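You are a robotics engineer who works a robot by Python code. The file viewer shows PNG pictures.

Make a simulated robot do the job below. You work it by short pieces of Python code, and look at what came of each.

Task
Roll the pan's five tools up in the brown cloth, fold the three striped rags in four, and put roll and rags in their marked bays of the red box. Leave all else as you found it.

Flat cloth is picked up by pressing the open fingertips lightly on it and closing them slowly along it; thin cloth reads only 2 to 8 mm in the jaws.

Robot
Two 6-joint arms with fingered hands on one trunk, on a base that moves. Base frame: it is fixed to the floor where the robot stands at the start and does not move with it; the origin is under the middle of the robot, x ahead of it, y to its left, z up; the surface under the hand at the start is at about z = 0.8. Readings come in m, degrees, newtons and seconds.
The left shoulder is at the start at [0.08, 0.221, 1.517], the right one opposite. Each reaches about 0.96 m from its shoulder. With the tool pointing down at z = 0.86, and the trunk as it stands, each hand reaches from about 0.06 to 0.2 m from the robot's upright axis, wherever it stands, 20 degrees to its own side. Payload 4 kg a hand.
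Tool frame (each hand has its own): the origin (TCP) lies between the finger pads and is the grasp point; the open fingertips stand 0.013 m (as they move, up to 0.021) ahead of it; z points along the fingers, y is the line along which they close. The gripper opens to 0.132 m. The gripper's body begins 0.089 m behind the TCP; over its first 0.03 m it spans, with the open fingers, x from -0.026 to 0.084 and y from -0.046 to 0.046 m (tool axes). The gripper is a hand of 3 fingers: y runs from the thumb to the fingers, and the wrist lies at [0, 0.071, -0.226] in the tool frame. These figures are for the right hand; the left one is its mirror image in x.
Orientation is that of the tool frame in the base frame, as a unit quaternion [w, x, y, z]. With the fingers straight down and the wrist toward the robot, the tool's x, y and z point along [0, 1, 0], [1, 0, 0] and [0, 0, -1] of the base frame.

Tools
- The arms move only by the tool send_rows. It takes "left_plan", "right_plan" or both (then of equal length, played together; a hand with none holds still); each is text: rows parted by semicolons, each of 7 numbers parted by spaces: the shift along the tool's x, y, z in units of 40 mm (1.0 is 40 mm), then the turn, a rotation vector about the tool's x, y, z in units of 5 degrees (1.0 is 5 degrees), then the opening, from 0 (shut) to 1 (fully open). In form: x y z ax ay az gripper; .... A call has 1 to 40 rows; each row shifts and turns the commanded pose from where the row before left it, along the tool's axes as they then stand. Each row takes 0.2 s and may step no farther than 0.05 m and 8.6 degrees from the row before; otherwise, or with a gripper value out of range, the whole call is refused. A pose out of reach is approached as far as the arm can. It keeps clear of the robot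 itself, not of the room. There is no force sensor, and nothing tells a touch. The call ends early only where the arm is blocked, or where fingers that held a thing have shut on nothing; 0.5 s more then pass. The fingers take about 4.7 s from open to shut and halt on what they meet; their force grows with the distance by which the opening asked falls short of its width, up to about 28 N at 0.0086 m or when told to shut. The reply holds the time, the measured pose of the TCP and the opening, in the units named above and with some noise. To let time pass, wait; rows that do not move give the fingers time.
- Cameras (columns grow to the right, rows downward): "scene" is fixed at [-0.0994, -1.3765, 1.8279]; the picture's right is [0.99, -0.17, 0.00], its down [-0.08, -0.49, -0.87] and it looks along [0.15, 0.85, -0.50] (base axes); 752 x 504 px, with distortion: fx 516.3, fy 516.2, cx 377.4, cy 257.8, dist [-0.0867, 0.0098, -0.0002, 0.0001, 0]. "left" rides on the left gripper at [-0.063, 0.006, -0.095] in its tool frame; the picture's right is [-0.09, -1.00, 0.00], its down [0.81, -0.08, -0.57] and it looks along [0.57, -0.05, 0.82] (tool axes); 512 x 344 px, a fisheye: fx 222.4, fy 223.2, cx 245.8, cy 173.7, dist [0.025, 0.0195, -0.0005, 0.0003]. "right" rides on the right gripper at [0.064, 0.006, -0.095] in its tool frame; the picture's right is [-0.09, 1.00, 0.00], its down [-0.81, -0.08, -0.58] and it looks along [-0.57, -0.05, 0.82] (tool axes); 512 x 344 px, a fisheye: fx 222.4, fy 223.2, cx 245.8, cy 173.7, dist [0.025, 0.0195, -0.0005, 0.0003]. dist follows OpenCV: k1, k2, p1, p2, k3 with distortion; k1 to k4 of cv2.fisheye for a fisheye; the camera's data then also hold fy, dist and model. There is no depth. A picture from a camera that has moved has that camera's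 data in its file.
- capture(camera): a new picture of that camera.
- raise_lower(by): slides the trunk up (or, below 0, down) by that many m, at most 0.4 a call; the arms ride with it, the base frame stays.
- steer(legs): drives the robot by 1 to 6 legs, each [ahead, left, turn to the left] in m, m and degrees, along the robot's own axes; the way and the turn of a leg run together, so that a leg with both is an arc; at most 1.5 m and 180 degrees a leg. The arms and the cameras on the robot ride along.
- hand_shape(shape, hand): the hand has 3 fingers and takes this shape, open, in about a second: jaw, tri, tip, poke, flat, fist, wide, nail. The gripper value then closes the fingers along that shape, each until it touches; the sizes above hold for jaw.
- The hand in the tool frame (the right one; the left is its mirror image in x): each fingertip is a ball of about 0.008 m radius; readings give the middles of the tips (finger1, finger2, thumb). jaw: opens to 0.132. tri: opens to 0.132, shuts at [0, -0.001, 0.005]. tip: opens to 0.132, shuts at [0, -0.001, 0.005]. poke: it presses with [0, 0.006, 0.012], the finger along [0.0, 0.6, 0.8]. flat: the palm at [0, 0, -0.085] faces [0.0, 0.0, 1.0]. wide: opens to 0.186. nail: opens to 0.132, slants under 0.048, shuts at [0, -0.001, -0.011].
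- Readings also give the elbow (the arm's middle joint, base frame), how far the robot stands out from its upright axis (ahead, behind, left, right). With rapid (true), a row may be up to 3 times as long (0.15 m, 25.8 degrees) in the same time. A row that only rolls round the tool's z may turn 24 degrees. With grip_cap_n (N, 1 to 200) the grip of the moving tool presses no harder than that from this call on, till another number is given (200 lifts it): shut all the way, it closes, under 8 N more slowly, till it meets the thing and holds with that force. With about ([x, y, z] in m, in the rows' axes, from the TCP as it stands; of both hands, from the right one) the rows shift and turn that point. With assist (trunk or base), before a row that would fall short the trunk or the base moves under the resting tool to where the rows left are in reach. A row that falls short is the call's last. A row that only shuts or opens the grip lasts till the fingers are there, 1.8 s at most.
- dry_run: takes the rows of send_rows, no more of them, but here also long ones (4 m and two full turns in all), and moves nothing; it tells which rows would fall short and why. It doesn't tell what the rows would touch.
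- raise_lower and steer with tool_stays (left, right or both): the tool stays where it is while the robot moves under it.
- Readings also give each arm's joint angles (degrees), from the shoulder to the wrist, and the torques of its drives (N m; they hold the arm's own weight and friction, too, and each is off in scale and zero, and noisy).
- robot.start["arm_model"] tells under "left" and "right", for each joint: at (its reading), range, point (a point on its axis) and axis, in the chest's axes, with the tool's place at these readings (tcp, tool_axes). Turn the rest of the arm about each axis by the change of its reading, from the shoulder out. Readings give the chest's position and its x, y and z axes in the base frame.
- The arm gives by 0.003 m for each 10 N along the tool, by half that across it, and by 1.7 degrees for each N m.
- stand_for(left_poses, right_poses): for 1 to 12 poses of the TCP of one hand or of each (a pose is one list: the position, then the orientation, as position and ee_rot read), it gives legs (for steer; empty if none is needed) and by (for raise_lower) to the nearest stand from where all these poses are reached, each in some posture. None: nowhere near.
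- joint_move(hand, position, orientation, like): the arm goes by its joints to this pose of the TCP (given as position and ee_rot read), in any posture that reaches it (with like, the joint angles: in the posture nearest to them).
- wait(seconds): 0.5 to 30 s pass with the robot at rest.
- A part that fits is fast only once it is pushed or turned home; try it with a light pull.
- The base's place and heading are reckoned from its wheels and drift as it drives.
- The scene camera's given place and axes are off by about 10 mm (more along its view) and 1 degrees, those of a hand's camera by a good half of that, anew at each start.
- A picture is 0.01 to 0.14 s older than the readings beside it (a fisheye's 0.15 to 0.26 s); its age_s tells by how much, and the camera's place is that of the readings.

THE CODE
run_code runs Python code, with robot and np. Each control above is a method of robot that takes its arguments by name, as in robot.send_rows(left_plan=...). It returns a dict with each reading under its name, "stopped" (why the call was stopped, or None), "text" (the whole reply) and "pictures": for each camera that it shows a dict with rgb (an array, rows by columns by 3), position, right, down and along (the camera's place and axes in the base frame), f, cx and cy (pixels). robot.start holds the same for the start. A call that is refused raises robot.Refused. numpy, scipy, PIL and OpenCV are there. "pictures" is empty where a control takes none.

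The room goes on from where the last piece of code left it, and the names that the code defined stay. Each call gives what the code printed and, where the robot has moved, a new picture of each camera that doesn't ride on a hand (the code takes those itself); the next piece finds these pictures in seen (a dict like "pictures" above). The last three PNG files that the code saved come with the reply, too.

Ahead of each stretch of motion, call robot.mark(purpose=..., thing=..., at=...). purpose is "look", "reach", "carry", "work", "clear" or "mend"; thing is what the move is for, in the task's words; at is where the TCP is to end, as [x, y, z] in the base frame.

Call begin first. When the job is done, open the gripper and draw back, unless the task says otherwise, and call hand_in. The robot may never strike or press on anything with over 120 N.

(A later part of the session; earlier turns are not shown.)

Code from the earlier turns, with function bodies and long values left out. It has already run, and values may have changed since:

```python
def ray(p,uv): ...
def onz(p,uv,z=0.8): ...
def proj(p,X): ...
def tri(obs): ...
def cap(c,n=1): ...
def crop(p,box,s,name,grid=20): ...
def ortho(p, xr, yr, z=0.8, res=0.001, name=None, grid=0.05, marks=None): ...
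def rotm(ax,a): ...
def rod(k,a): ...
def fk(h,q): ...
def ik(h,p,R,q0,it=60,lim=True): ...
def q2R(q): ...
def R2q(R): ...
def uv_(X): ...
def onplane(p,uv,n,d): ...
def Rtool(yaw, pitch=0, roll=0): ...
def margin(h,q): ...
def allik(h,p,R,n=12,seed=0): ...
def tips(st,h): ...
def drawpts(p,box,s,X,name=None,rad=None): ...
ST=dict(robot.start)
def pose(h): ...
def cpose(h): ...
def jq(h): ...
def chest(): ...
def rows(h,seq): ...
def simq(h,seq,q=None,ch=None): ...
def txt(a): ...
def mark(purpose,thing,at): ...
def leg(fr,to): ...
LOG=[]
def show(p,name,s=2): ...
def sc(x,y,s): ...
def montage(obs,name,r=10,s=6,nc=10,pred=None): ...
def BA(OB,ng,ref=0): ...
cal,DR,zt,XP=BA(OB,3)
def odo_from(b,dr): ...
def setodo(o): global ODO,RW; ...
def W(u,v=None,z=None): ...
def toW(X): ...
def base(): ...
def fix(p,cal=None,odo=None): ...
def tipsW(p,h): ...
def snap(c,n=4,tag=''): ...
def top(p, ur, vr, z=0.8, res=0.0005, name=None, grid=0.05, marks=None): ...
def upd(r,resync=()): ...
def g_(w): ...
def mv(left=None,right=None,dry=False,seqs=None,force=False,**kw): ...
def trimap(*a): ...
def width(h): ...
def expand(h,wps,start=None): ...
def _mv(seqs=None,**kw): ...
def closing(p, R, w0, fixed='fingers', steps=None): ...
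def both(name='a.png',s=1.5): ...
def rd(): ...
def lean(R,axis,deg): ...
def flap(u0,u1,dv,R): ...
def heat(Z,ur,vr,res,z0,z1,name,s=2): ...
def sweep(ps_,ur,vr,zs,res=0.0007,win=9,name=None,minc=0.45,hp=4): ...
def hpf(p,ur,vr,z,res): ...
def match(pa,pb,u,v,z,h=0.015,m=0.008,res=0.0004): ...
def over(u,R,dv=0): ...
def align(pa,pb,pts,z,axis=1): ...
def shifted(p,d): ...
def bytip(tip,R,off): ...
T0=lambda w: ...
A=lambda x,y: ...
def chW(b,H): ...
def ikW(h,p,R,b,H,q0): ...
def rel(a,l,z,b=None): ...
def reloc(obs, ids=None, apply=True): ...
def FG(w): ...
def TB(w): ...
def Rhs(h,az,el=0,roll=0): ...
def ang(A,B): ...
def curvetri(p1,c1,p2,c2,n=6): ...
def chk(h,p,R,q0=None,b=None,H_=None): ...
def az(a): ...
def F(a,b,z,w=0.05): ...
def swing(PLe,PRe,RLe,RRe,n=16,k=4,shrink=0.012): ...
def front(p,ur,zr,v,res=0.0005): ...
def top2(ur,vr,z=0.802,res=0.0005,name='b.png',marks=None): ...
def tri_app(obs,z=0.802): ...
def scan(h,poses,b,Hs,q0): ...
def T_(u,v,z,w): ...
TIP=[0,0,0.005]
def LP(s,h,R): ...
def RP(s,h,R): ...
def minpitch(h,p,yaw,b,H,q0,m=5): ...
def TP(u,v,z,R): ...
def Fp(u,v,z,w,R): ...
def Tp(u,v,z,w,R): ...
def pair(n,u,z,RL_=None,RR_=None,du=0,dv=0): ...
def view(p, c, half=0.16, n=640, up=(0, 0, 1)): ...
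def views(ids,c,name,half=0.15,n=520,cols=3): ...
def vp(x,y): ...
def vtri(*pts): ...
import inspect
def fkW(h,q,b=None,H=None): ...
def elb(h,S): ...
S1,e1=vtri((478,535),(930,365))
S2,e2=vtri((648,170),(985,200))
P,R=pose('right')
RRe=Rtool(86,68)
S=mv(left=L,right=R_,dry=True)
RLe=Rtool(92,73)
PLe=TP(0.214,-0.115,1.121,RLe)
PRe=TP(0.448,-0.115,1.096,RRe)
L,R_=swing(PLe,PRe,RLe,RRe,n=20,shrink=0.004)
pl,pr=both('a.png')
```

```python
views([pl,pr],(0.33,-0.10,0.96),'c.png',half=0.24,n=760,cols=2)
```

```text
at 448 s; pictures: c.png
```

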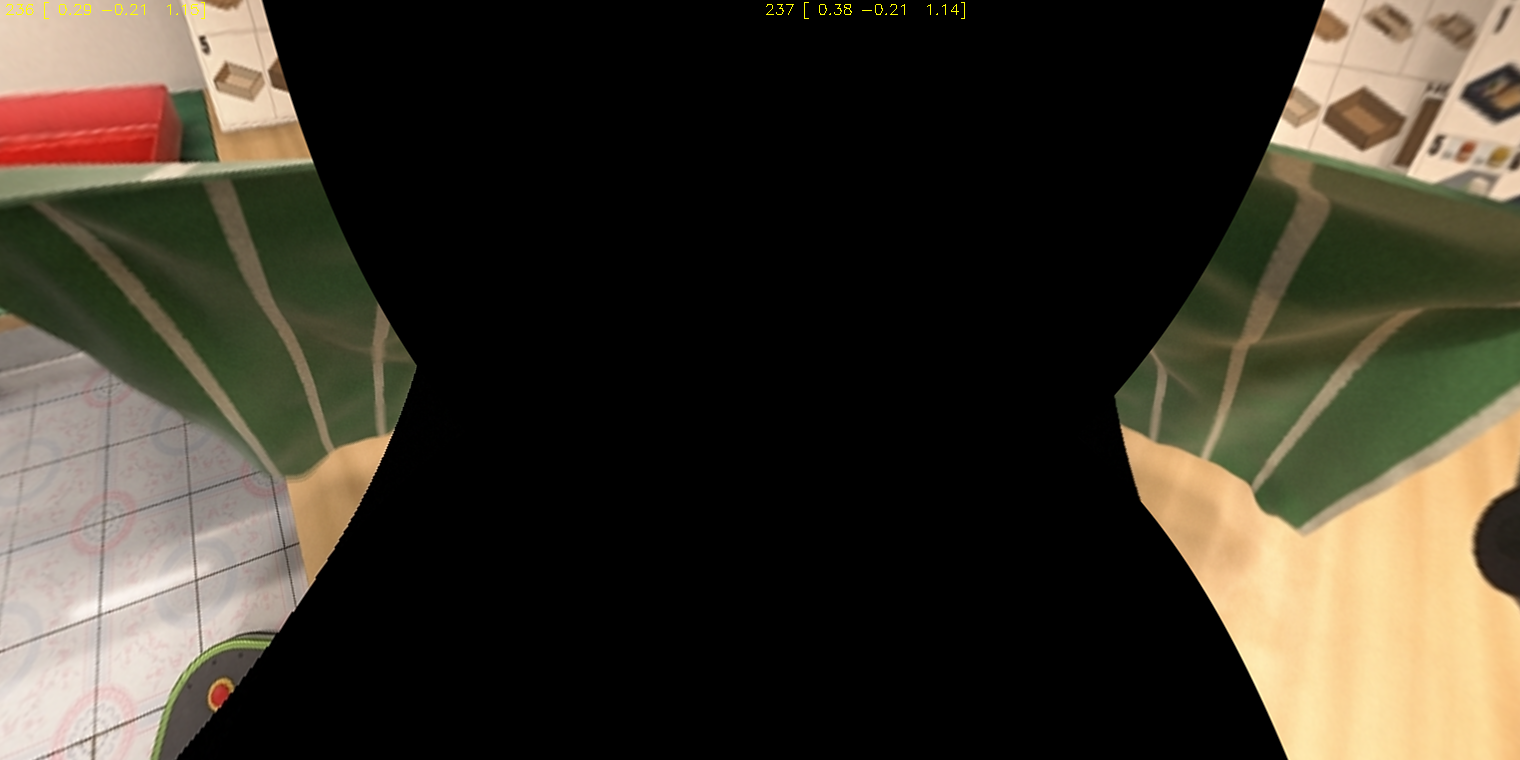

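```python
print('S3',vtri((379,434),(1156,441)))
for nm,q in [('S5',(277,475)),('S4',(330,452)),('S3',(379,434)),('S3r',(1156,441)),('S2',(1206,458)),('S1',(1255,489)),('S0',(1303,531))]:
    p,uv=vp(*q);print(nm,np.round(onz(p,uv,0.83),3))
crop(pl,(230,0,512,200),5,'b.png')
```

```text
S3 (array([ 0.338, -0.076,  0.812]), [[-0.2, -0.1], [-0.2, 0.1]])
S5 [[ 0.234 -0.091  0.83 ]]
S4 [[ 0.286 -0.086  0.83 ]]
S3 [[ 0.335 -0.084  0.83 ]]
S3r [[ 0.34  -0.083  0.83 ]]
S2 [[ 0.389 -0.079  0.83 ]]
S1 [[ 0.439 -0.088  0.83 ]]
S0 [[ 0.484 -0.106  0.83 ]]
at 448 s; pictures: b.png
```

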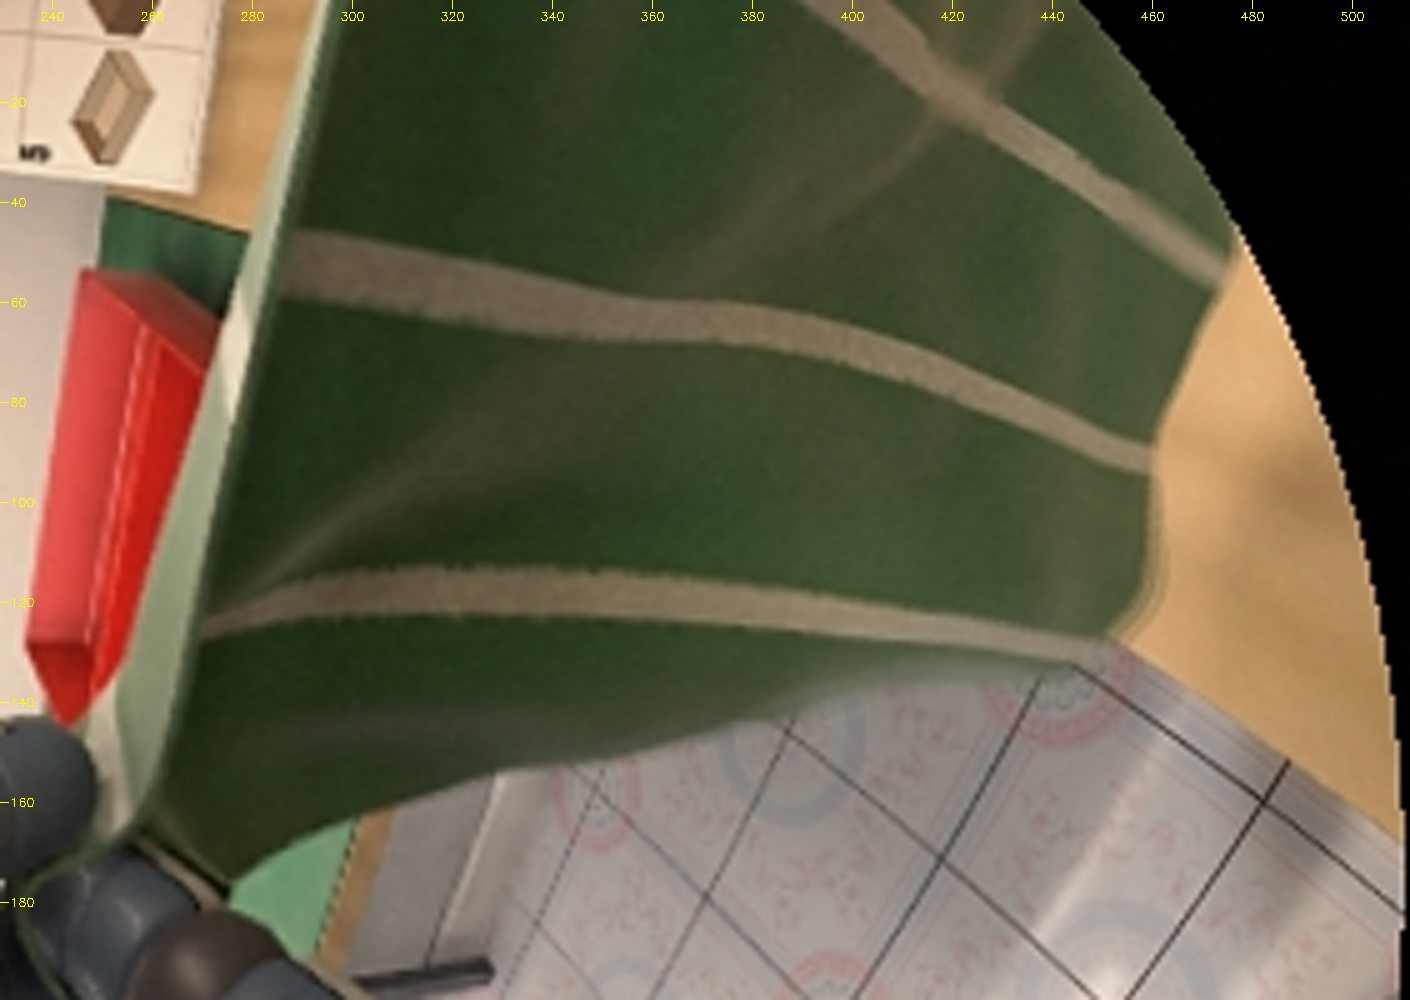

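```python
b2=(0.012,-0.585,68.4)
def PL_(u,v,z,y,p): R=Rtool(y,p);return (TP(u,v,z,R),R)
scan('left',[PL_(0.194,-0.245,1.121,92,73),PL_(0.20,-0.16,1.03,92,64),PL_(0.225,-0.06,0.95,92,60),PL_(0.235,0.03,0.93,92,55),PL_(0.23,-0.03,0.90,92,50),PL_(0.23,-0.125,0.8165,92,44)],b2,[1.543,1.50,1.45],jq('left'))
scan('right',[PL_(0.428,-0.245,1.096,86,68),PL_(0.434,-0.16,1.005,84,62),PL_(0.46,-0.06,0.93,80,58),PL_(0.47,0.02,0.91,78,55),PL_(0.468,-0.03,0.88,78,50),PL_(0.468,-0.10,0.8165,76,44)],b2,[1.543,1.50,1.45],jq('right'))
print(leg(base(),b2))
```

```text
1.543  | ok j5   5 | ok j5  20 | ok j5  36 | ok j5  42 | ok j5  40 | ok j5  48
1.5  | NO j5   0 | ok j5  13 | ok j5  29 | ok j5  34 | ok j5  32 | ok j5  39
1.45  | NO j5   0 | ok j5   6 | ok j5  21 | ok j5  26 | ok j5  23 | ok j5  30
1.543  | ok j3  17 | ok j5  37 | ok j5  46 | ok j5  52 | ok j5  48 | ok j5  49
1.5  | ok j3  11 | ok j5  30 | ok j5  39 | ok j5  43 | ok j5  39 | ok j5  40
1.45  | ok j3   5 | ok j5  21 | ok j5  31 | ok j5  35 | ok j5  31 | ok j5  31
[-0.1281796589407416, -0.029344168781223454, 0.03354434933021366]
at 448 s; pictures: none, as the robot has not moved
```

```python
ps=snap('scene')
print(proj(ps,[[0.228,-0.79,0.799],[0.95,-0.79,0.799],[0.28,-0.74,0.0],[0.28,-0.74,0.4],[0.90,-0.74,0.7],[0.90,-0.74,0.5]]).round())
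print({k:v for k,v in ST.items() if 'stand' in k or 'out' in k})
crop(ps,(300,330,752,504),3,'b.png')
im=top(pl,(-0.4,0.5),(-0.9,0.3),0.0,0.0015,'c.png')
```

```text
[[511. 511.]
 [757. 436.]
 [480. 638.]
 [498. 575.]
 [715. 451.]
 [691. 495.]]
{'stands out': [0.49, 0.29, 0.31, 0.38], "right joints allow a turn about the tool's z of": [160.0, -10.0], "left joints allow a turn about the tool's z of": [0.0, -90.0]}
at 450 s; pictures: b.png, c.png
```

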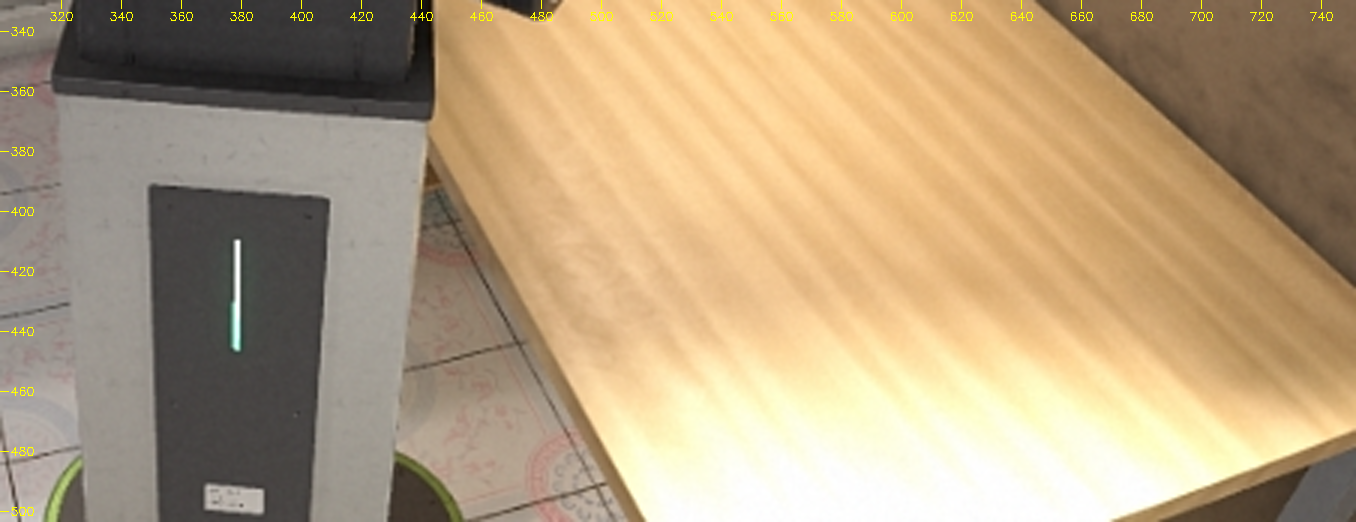

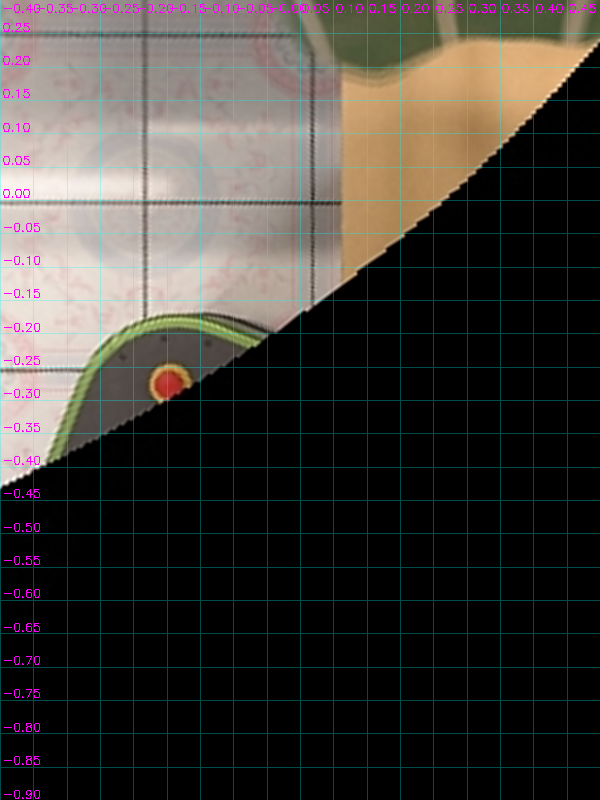

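```python
b2=(-0.005,-0.575,68.4)
mark('work','green striped rag',pose('right')[0]+np.array([-0.037,-0.12,0]))
r=robot.steer(legs=[leg(base(),b2)]);upd(r,('left','right'));print(r['stopped'],base(),pose('left')[0],pose('right')[0])
def two(n,u,v,z,pL,pR,yL=92,yR=80,du=0.236,dv=0.0,dz=-0.025):
    a=Rtool(yL,pL);b=Rtool(yR,pR)
    return (n,TP(u,v,z,a),a,None),(n,TP(u+du,v+dv,z+dz,b),b,None)
W2=[two(5,0.195,-0.18,1.07,68,66,yR=84),two(5,0.215,-0.10,1.005,62,62,yR=82,dv=-0.005,dz=-0.022),two(5,0.235,-0.03,0.955,58,58,dv=-0.012,dz=-0.018),two(5,0.235,0.035,0.93,56,56,yR=78,dv=-0.018,dz=-0.016)]
S=mv(left=[w[0] for w in W2],right=[w[1] for w in W2],dry=True)
pl,pr=both('a.png')
```

```text
None (-0.006112186811073624, -0.5735393299720883, 68.2664556506698) [ 0.178 -0.239  1.123] [ 0.411 -0.239  1.098]
left n 20 step 0.022 rot 1.2 ikerr 0.0000@17 margin [ 38.  65.  36. 130.   6.  91.] dq 4 qend [-33.  24.  55. -14. -71.  60.]
right n 20 step 0.021 rot 0.9 ikerr 0.0000@17 margin [ 84.  45.  19. 146.  29. 133.] dq 4 qend [  3.  21.  58.   4. -63. -14.]
at 453 s; pictures: scene, a.png
```

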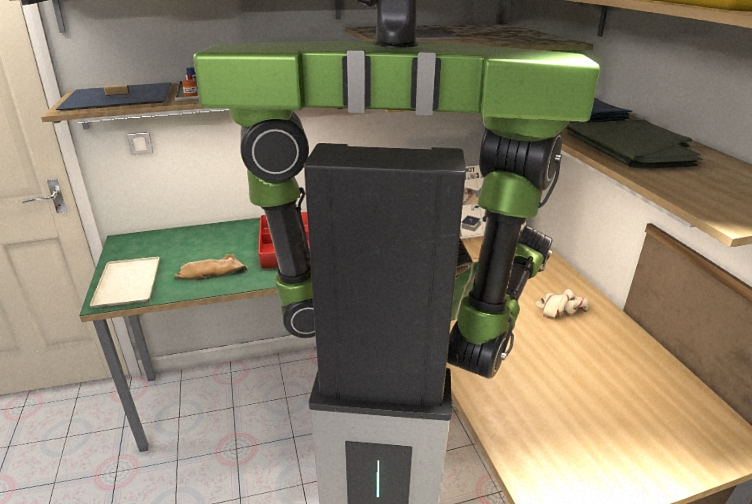

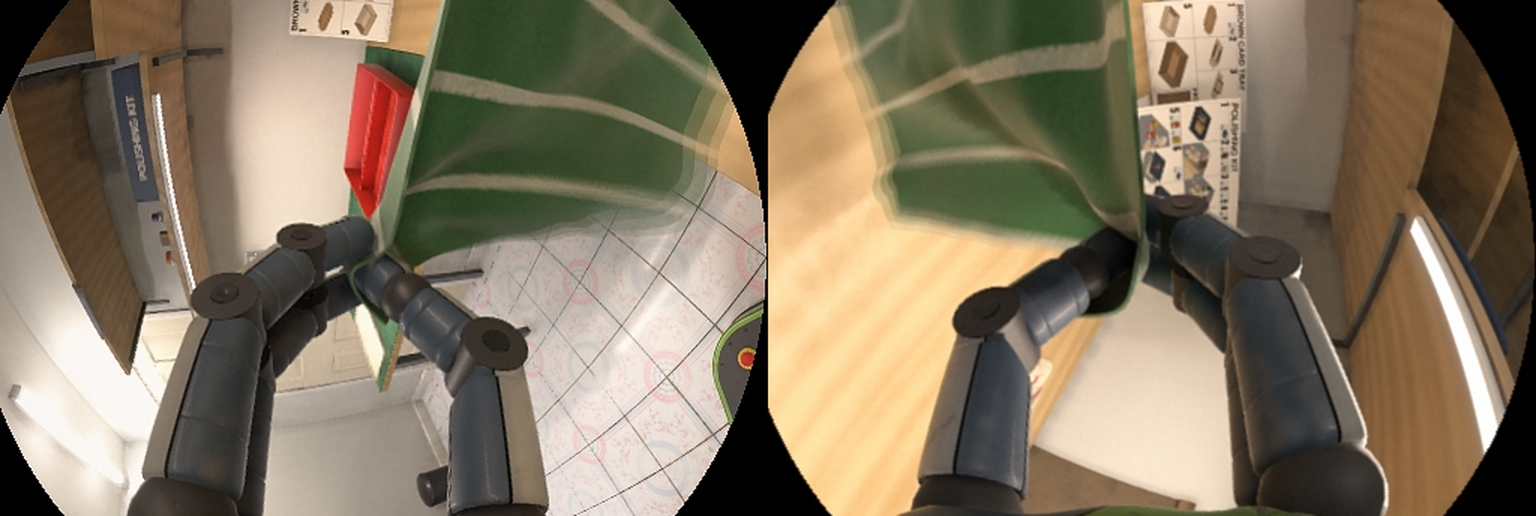

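```python
mark('work','green striped rag',W2[-1][1][1])
r=mv(left=[w[0] for w in W2],right=[w[1] for w in W2])
pl,pr=both('a.png')
top2((0.12,0.56),(-0.22,0.14),0.802)
```

```text
left t 457.4 at [0.235 0.03  0.934] err mm [ 0.1 -0.5  1.3] deg 0.2 w 0.0 q [-33.  24.  57. -14. -72.  60.]
right t 457.4 at [0.469 0.012 0.918] err mm [-1.2 -0.5  1.2] deg 0.1 w 0.0 q [  3.  20.  60.   4. -64. -14.]
at 457 s; pictures: scene, a.png, b.png
```

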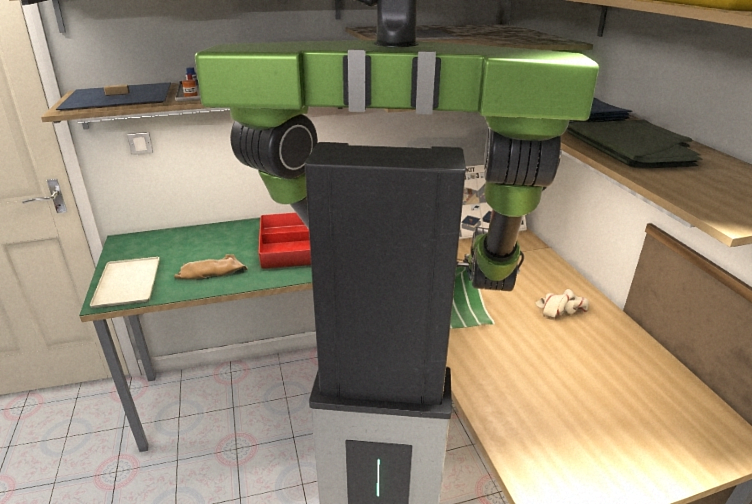

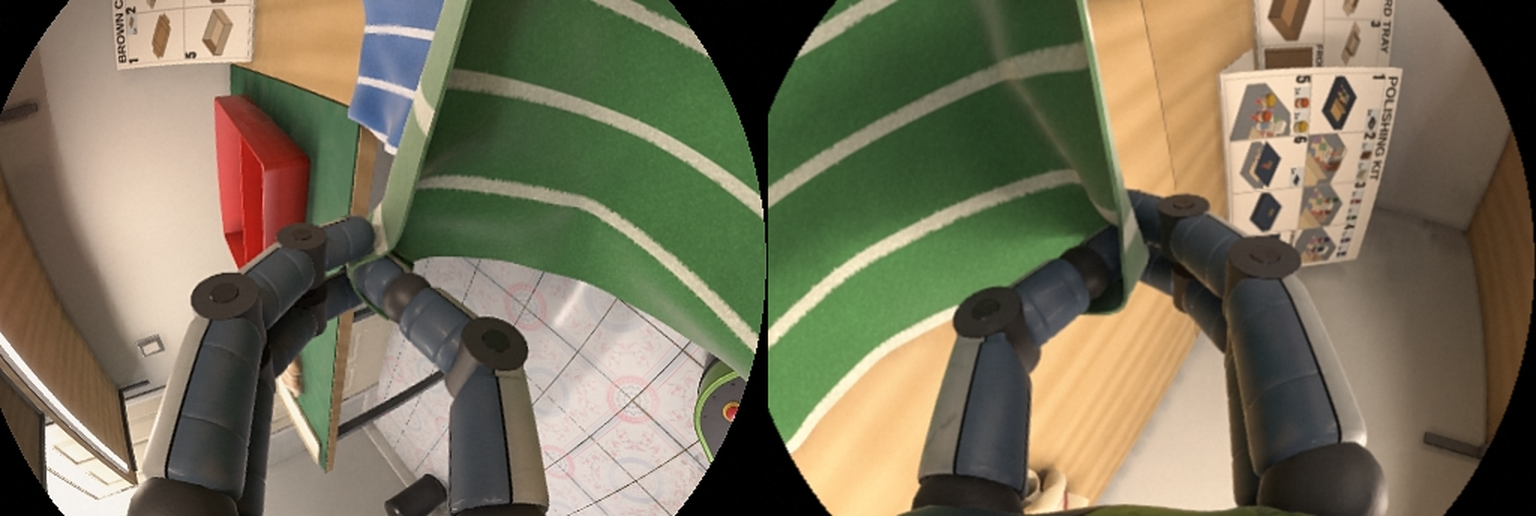

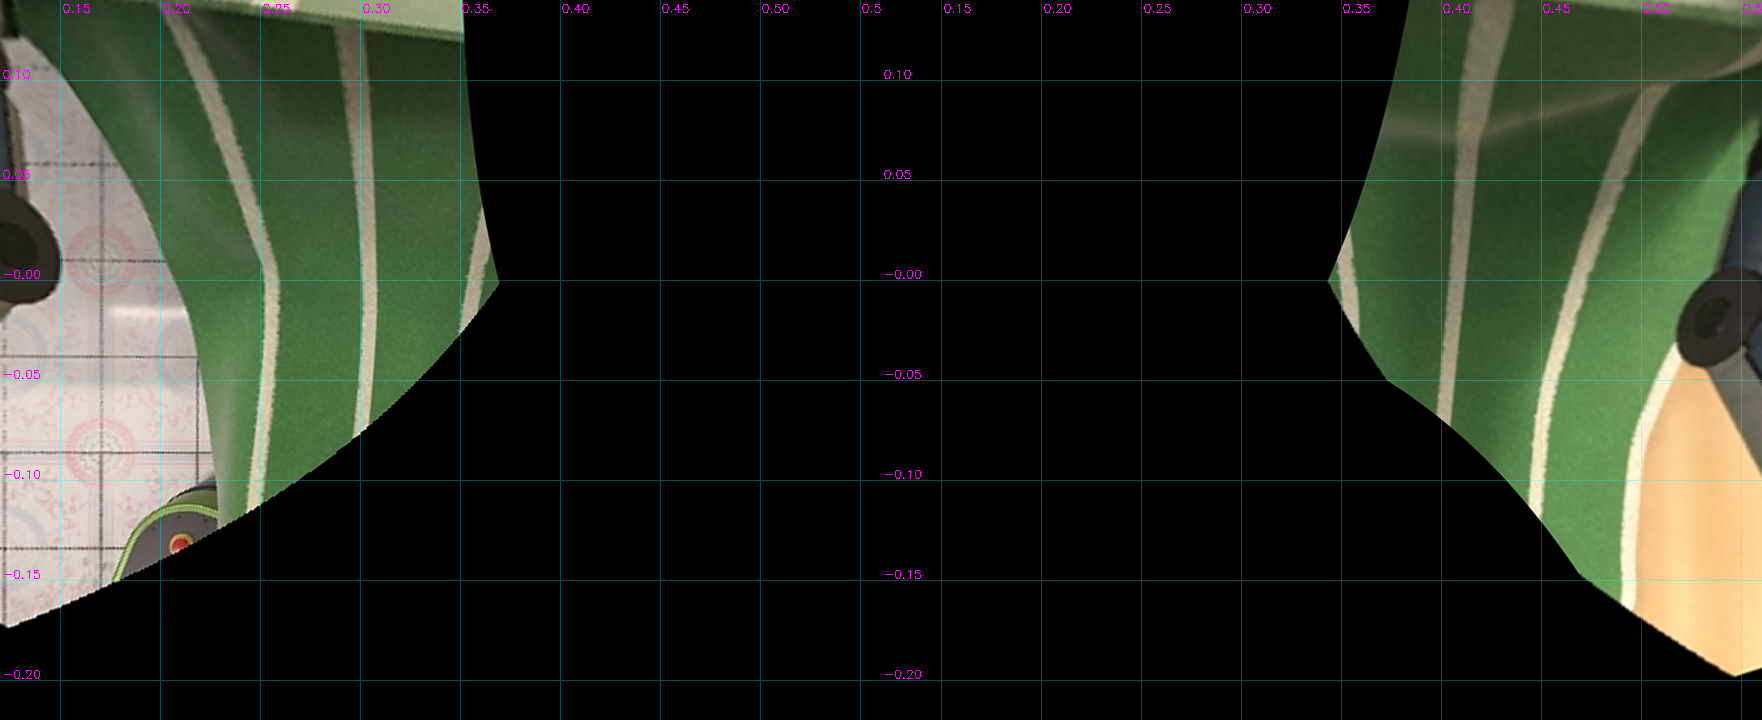

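```python
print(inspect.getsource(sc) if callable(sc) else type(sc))
ps=snap('scene',6)
crop(ps,(430,250,530,350),10,'b.png',grid=10)
im=top(ps,(0.15,0.6),(-0.3,0.1),0.801,0.0007,'c.png')
crop(pl,(330,100,512,344),5,'a.png')
```

```text
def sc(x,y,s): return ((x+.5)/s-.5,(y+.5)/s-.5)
at 457 s; pictures: b.png, c.png, a.png
```

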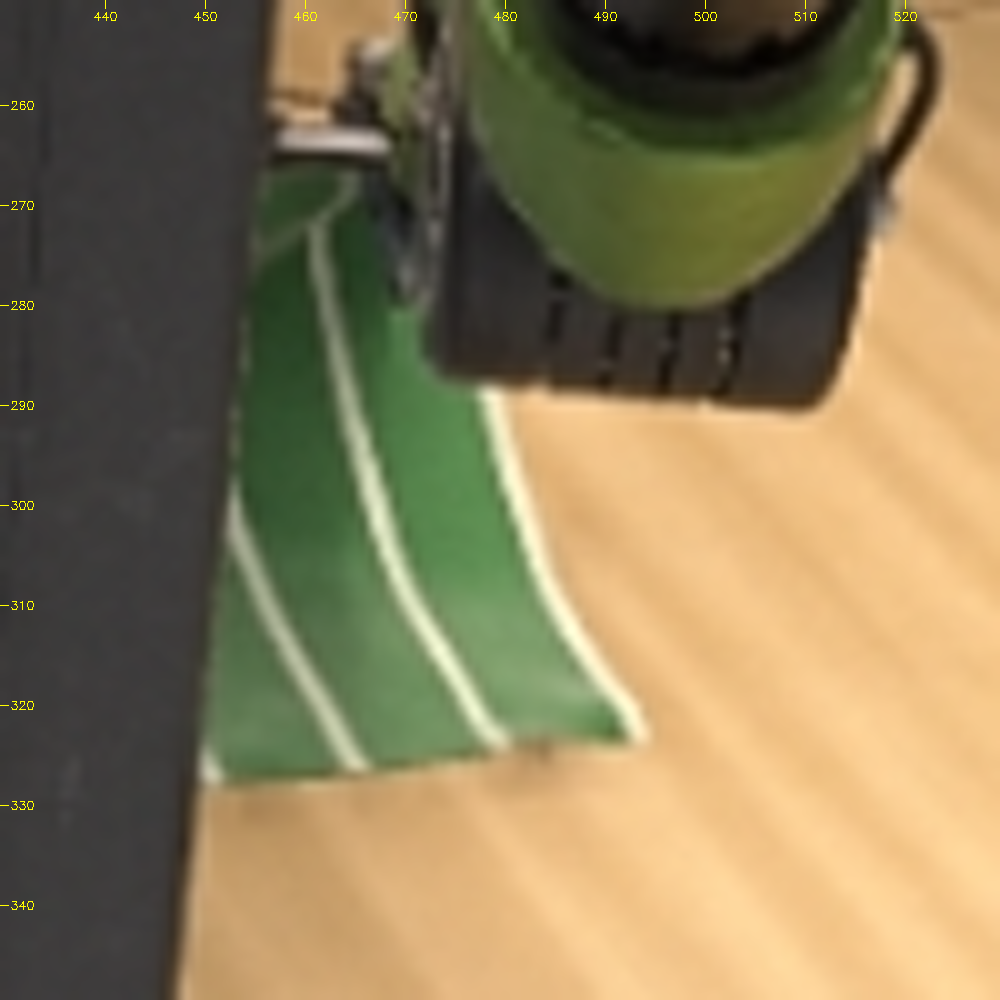

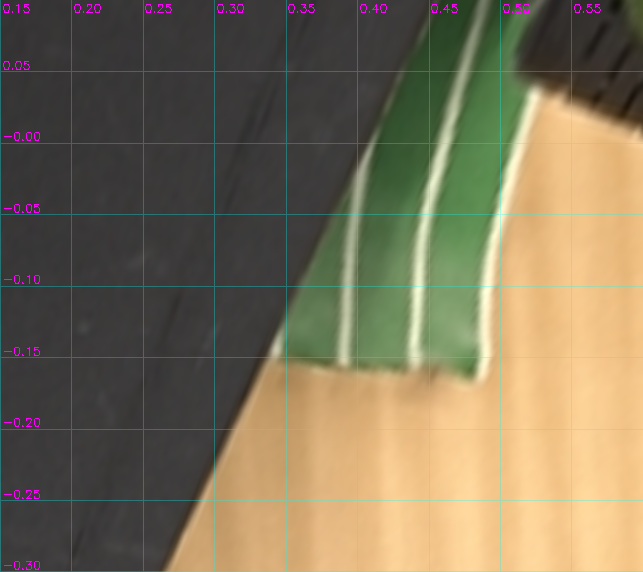

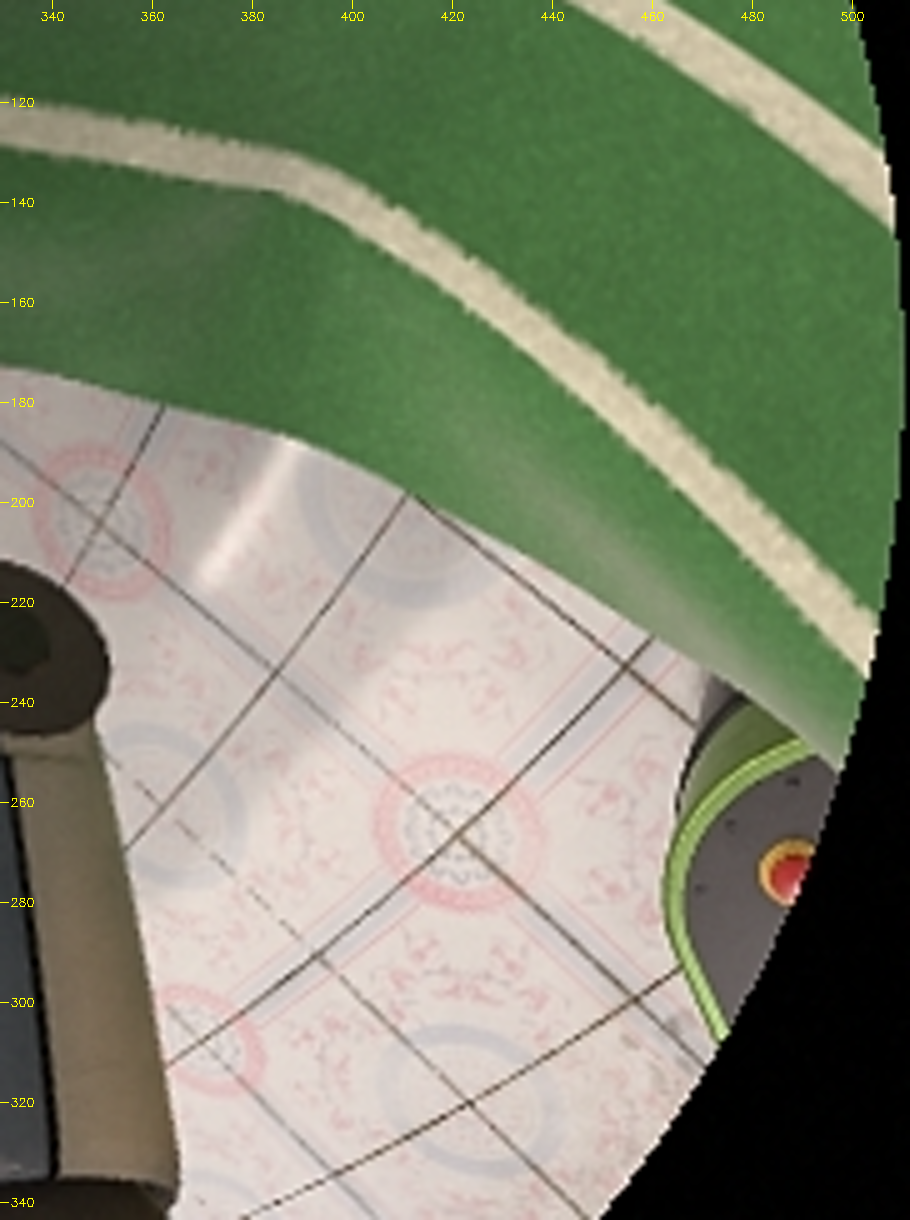

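```python
print(XP)
print([(i,LOG[i]['cam']) for i in range(236,len(LOG))])
crop(pl,(130,0,300,150),7,'a.png',grid=10)
crop(pr,(200,0,440,190),5,'b.png',grid=10)
top(fix(LOG[239]),(0.12,0.4),(-0.3,0.0),0.799,0.0005,'c.png');
```

```text
{'GFL': array([-0.863,  0.831,  0.799]), 'GNL': array([-0.854,  0.23 ,  0.799]), 'J': array([0.229, 0.238, 0.799]), 'JW': array([0.947, 0.251, 0.799]), 'b1': array([0.438, 0.008, 0.803]), 'b2': array([0.258, 0.095, 0.801]), 'b3': array([ 0.348, -0.029,  0.823]), 'bFL': array([-0.193,  0.702,  0.872]), 'cFR': array([-0.266,  0.691,  0.801]), 'cNL': array([-0.551,  0.27 ,  0.801]), 'cNR': array([-0.271,  0.268,  0.802]), 'dL': array([-0.2  ,  0.557,  0.862]), 'g1': array([ 0.722, -0.025,  0.81 ]), 'k1': array([0.507, 0.404, 0.802]), 'k2': array([0.926, 0.41 , 0.801]), 'k3': array([0.245, 0.629, 0.801]), 'k4': array([0.242, 0.77 , 1.067])}
[(236, 'left'), (237, 'right'), (238, 'scene'), (239, 'left'), (240, 'right'), (241, 'left'), (242, 'right'), (243, 'scene')]
at 457 s; pictures: a.png, b.png, c.png
```

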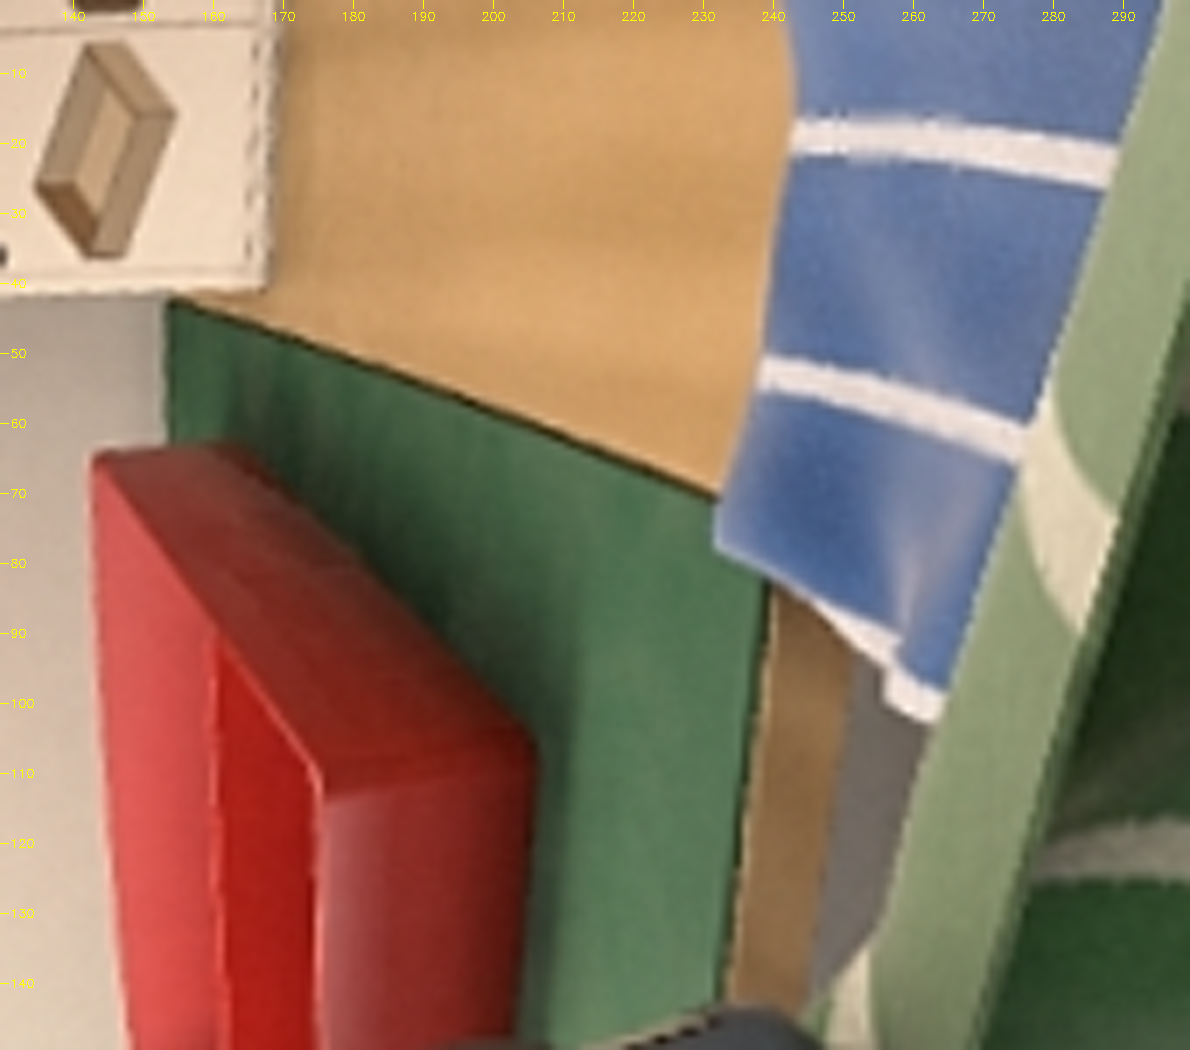

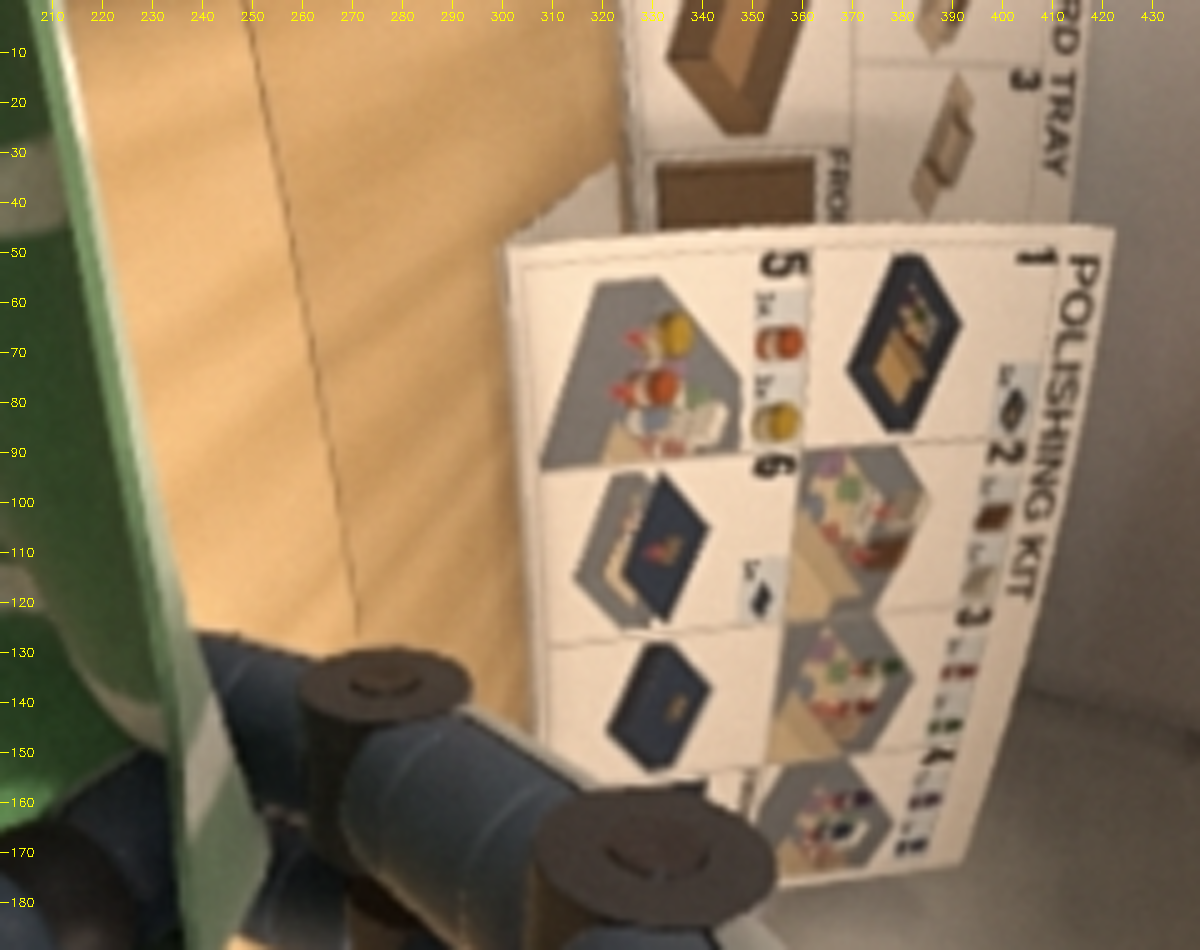

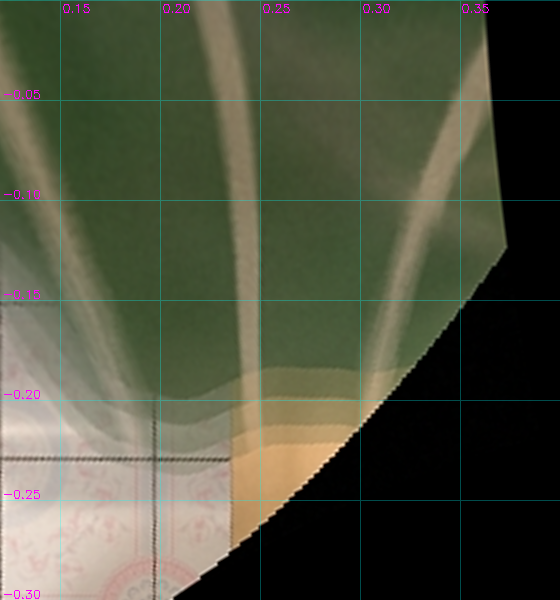

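```python
E=onz(fix(LOG[239]),proj(fix(LOG[239]),[[0.2352,-0.25,0.799]]),0.799)
uvE=proj(fix(LOG[239]),[[0.2352,-0.25,0.799]])[0]
reloc([(241,XP['k3'],(167.7,41.0)),(242,XP['k1'],(300.7,48.7)),(239,np.array([0.228,-0.25,0.799]),uvE)],apply=False)
reloc([(241,XP['k3'],(167.7,41.0)),(242,XP['k1'],(300.7,48.7))],apply=False)
print(pose('left')[0],cpose('left')[0])
```

```text
drift mm,deg [-4.697 -1.643] 0.4329818831159357 res [[0.2, -0.1], [0.7, -0.1], [0.1, 0.1]]
drift mm,deg [ 0.2   -0.324] 0.668126008286117 res [[0.4, -0.1], [0.1, -0.1]]
[0.235 0.03  0.934] [0.235 0.031 0.933]
at 457 s; pictures: none, as the robot has not moved
```

```python
reloc([(241,XP['k3'],(167.7,41.0)),(242,XP['k1'],(300.7,48.7)),(239,np.array([0.228,-0.25,0.799]),uvE)])
print(pose('left')[0],pose('right')[0],base())
w=two(6,0.240,0.066,0.928,56,56,yR=78,dv=-0.012,dz=-0.016)
mark('work','green striped rag',w[1][1])
r=mv(left=[w[0]],right=[w[1]])
pl,pr=both('a.png')
top2((0.12,0.56),(-0.22,0.14),0.802)
ps=snap('scene',6);im=top(ps,(0.15,0.6),(-0.3,0.1),0.801,0.0007,'c.png')
```

```text
drift mm,deg [-4.697 -1.643] 0.4329818831159357 res [[0.2, -0.1], [0.7, -0.1], [0.1, 0.1]]
[0.226 0.031 0.934] [0.46  0.014 0.918] (-0.01080949671751455, -0.5751818599625269, 68.69943753378574)
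left t 459.2 at [0.24  0.061 0.931] err mm [ 0.3 -0.5  0.5] deg 0.2 w 0.0 q [-31.  30.  45. -14. -67.  59.]
right t 459.2 at [0.474 0.049 0.915] err mm [-1.  -1.   0.5] deg 0.2 w 0.0 q [  3.  28.  46.   4. -59. -14.]
at 459 s; pictures: scene, a.png, b.png, c.png
```

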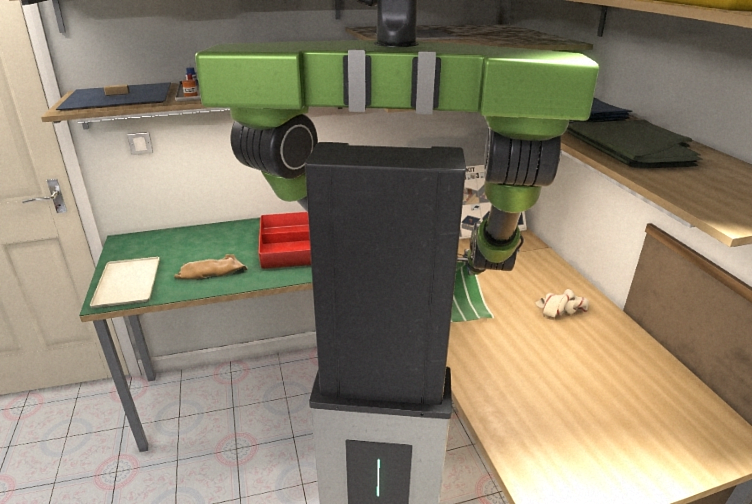

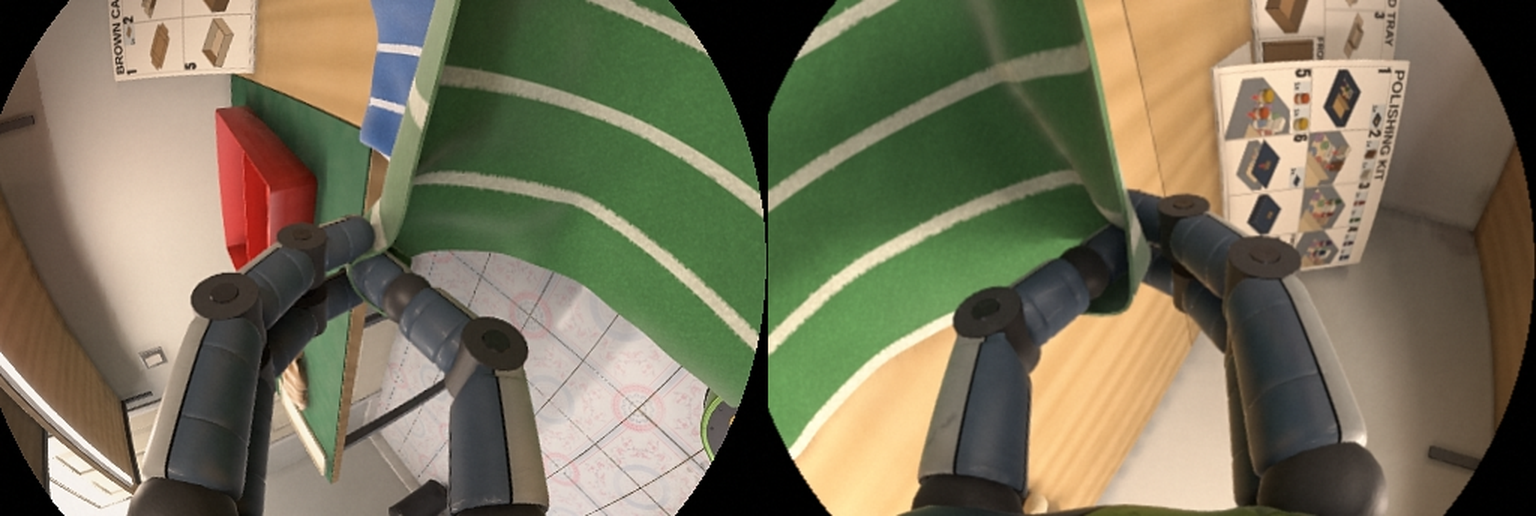

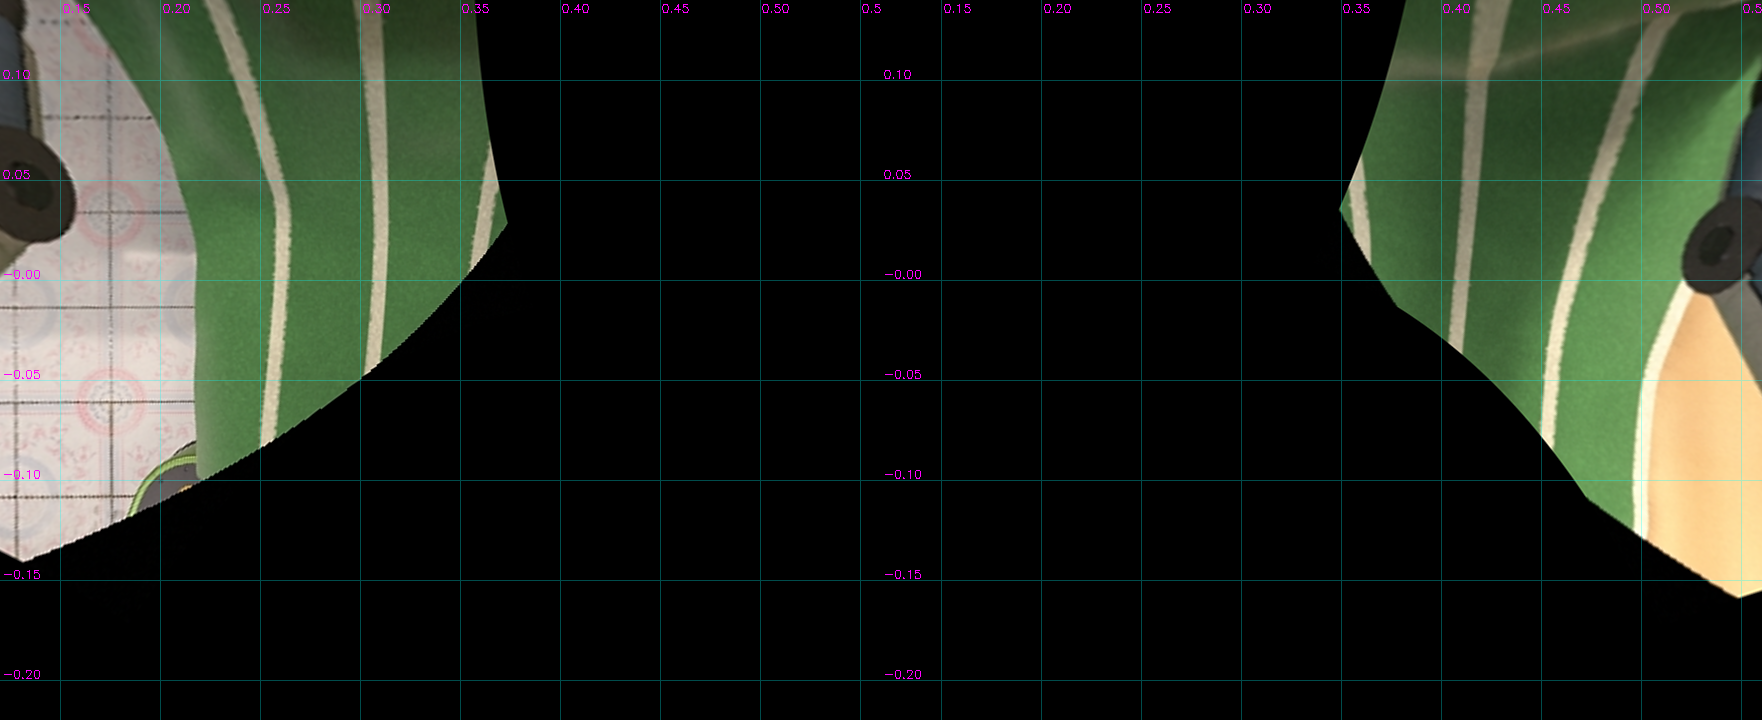

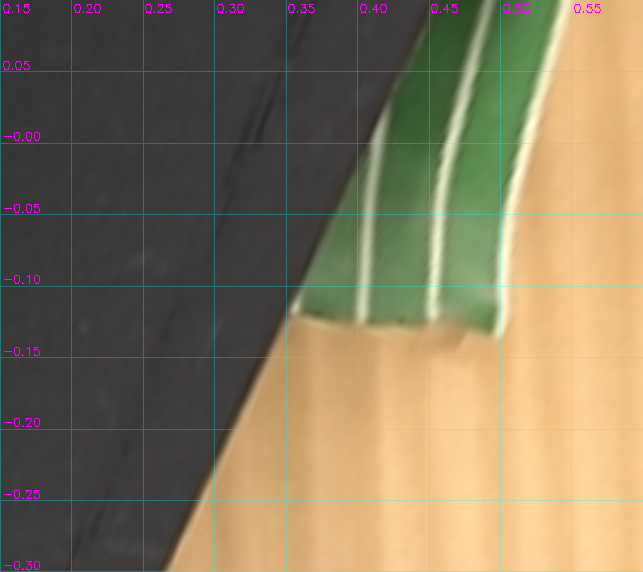

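```python
sv=np.array([0.075,0.997,0]);tv=np.array([0.997,-0.075,0])
CL=np.array([0.203,-0.112,0.799]);CR=np.array([0.502,-0.136,0.799])
def fl(n,s,h,y,p,g=None,t=0.031): R=Rtool(y,p);return (n,bytip(CL+t*tv+s*sv+[0,0,h],R,TIP),R,g)
def fr(n,s,h,y,p,g=None,t=0.032): R=Rtool(y,p);return (n,bytip(CR-t*tv+s*sv+[0,0,h],R,TIP),R,g)
L=[fl(5,0.122,0.113,90,53),fl(6,0.060,0.053,88,47)]
R_=[fr(5,0.135,0.101,76,53),fr(6,0.084,0.050,74,47)]
mark('work','green striped rag',R_[-1][1])
r=mv(left=L,right=R_)
pl,pr=both('a.png')
top2((0.12,0.56),(-0.22,0.14),0.802)
```

```text
left t 461.9 at [ 0.239 -0.059  0.856] err mm [ 0.8 -1.   0.4] deg 0.3 w 0.0 q [-39.  22.  50.  -6. -67.  60.]
right t 461.9 at [ 0.474 -0.054  0.853] err mm [-1.1 -1.   0.7] deg 0.2 w 0.0 q [  6.  18.  55.   2. -66. -12.]
at 462 s; pictures: scene, a.png, b.png
```

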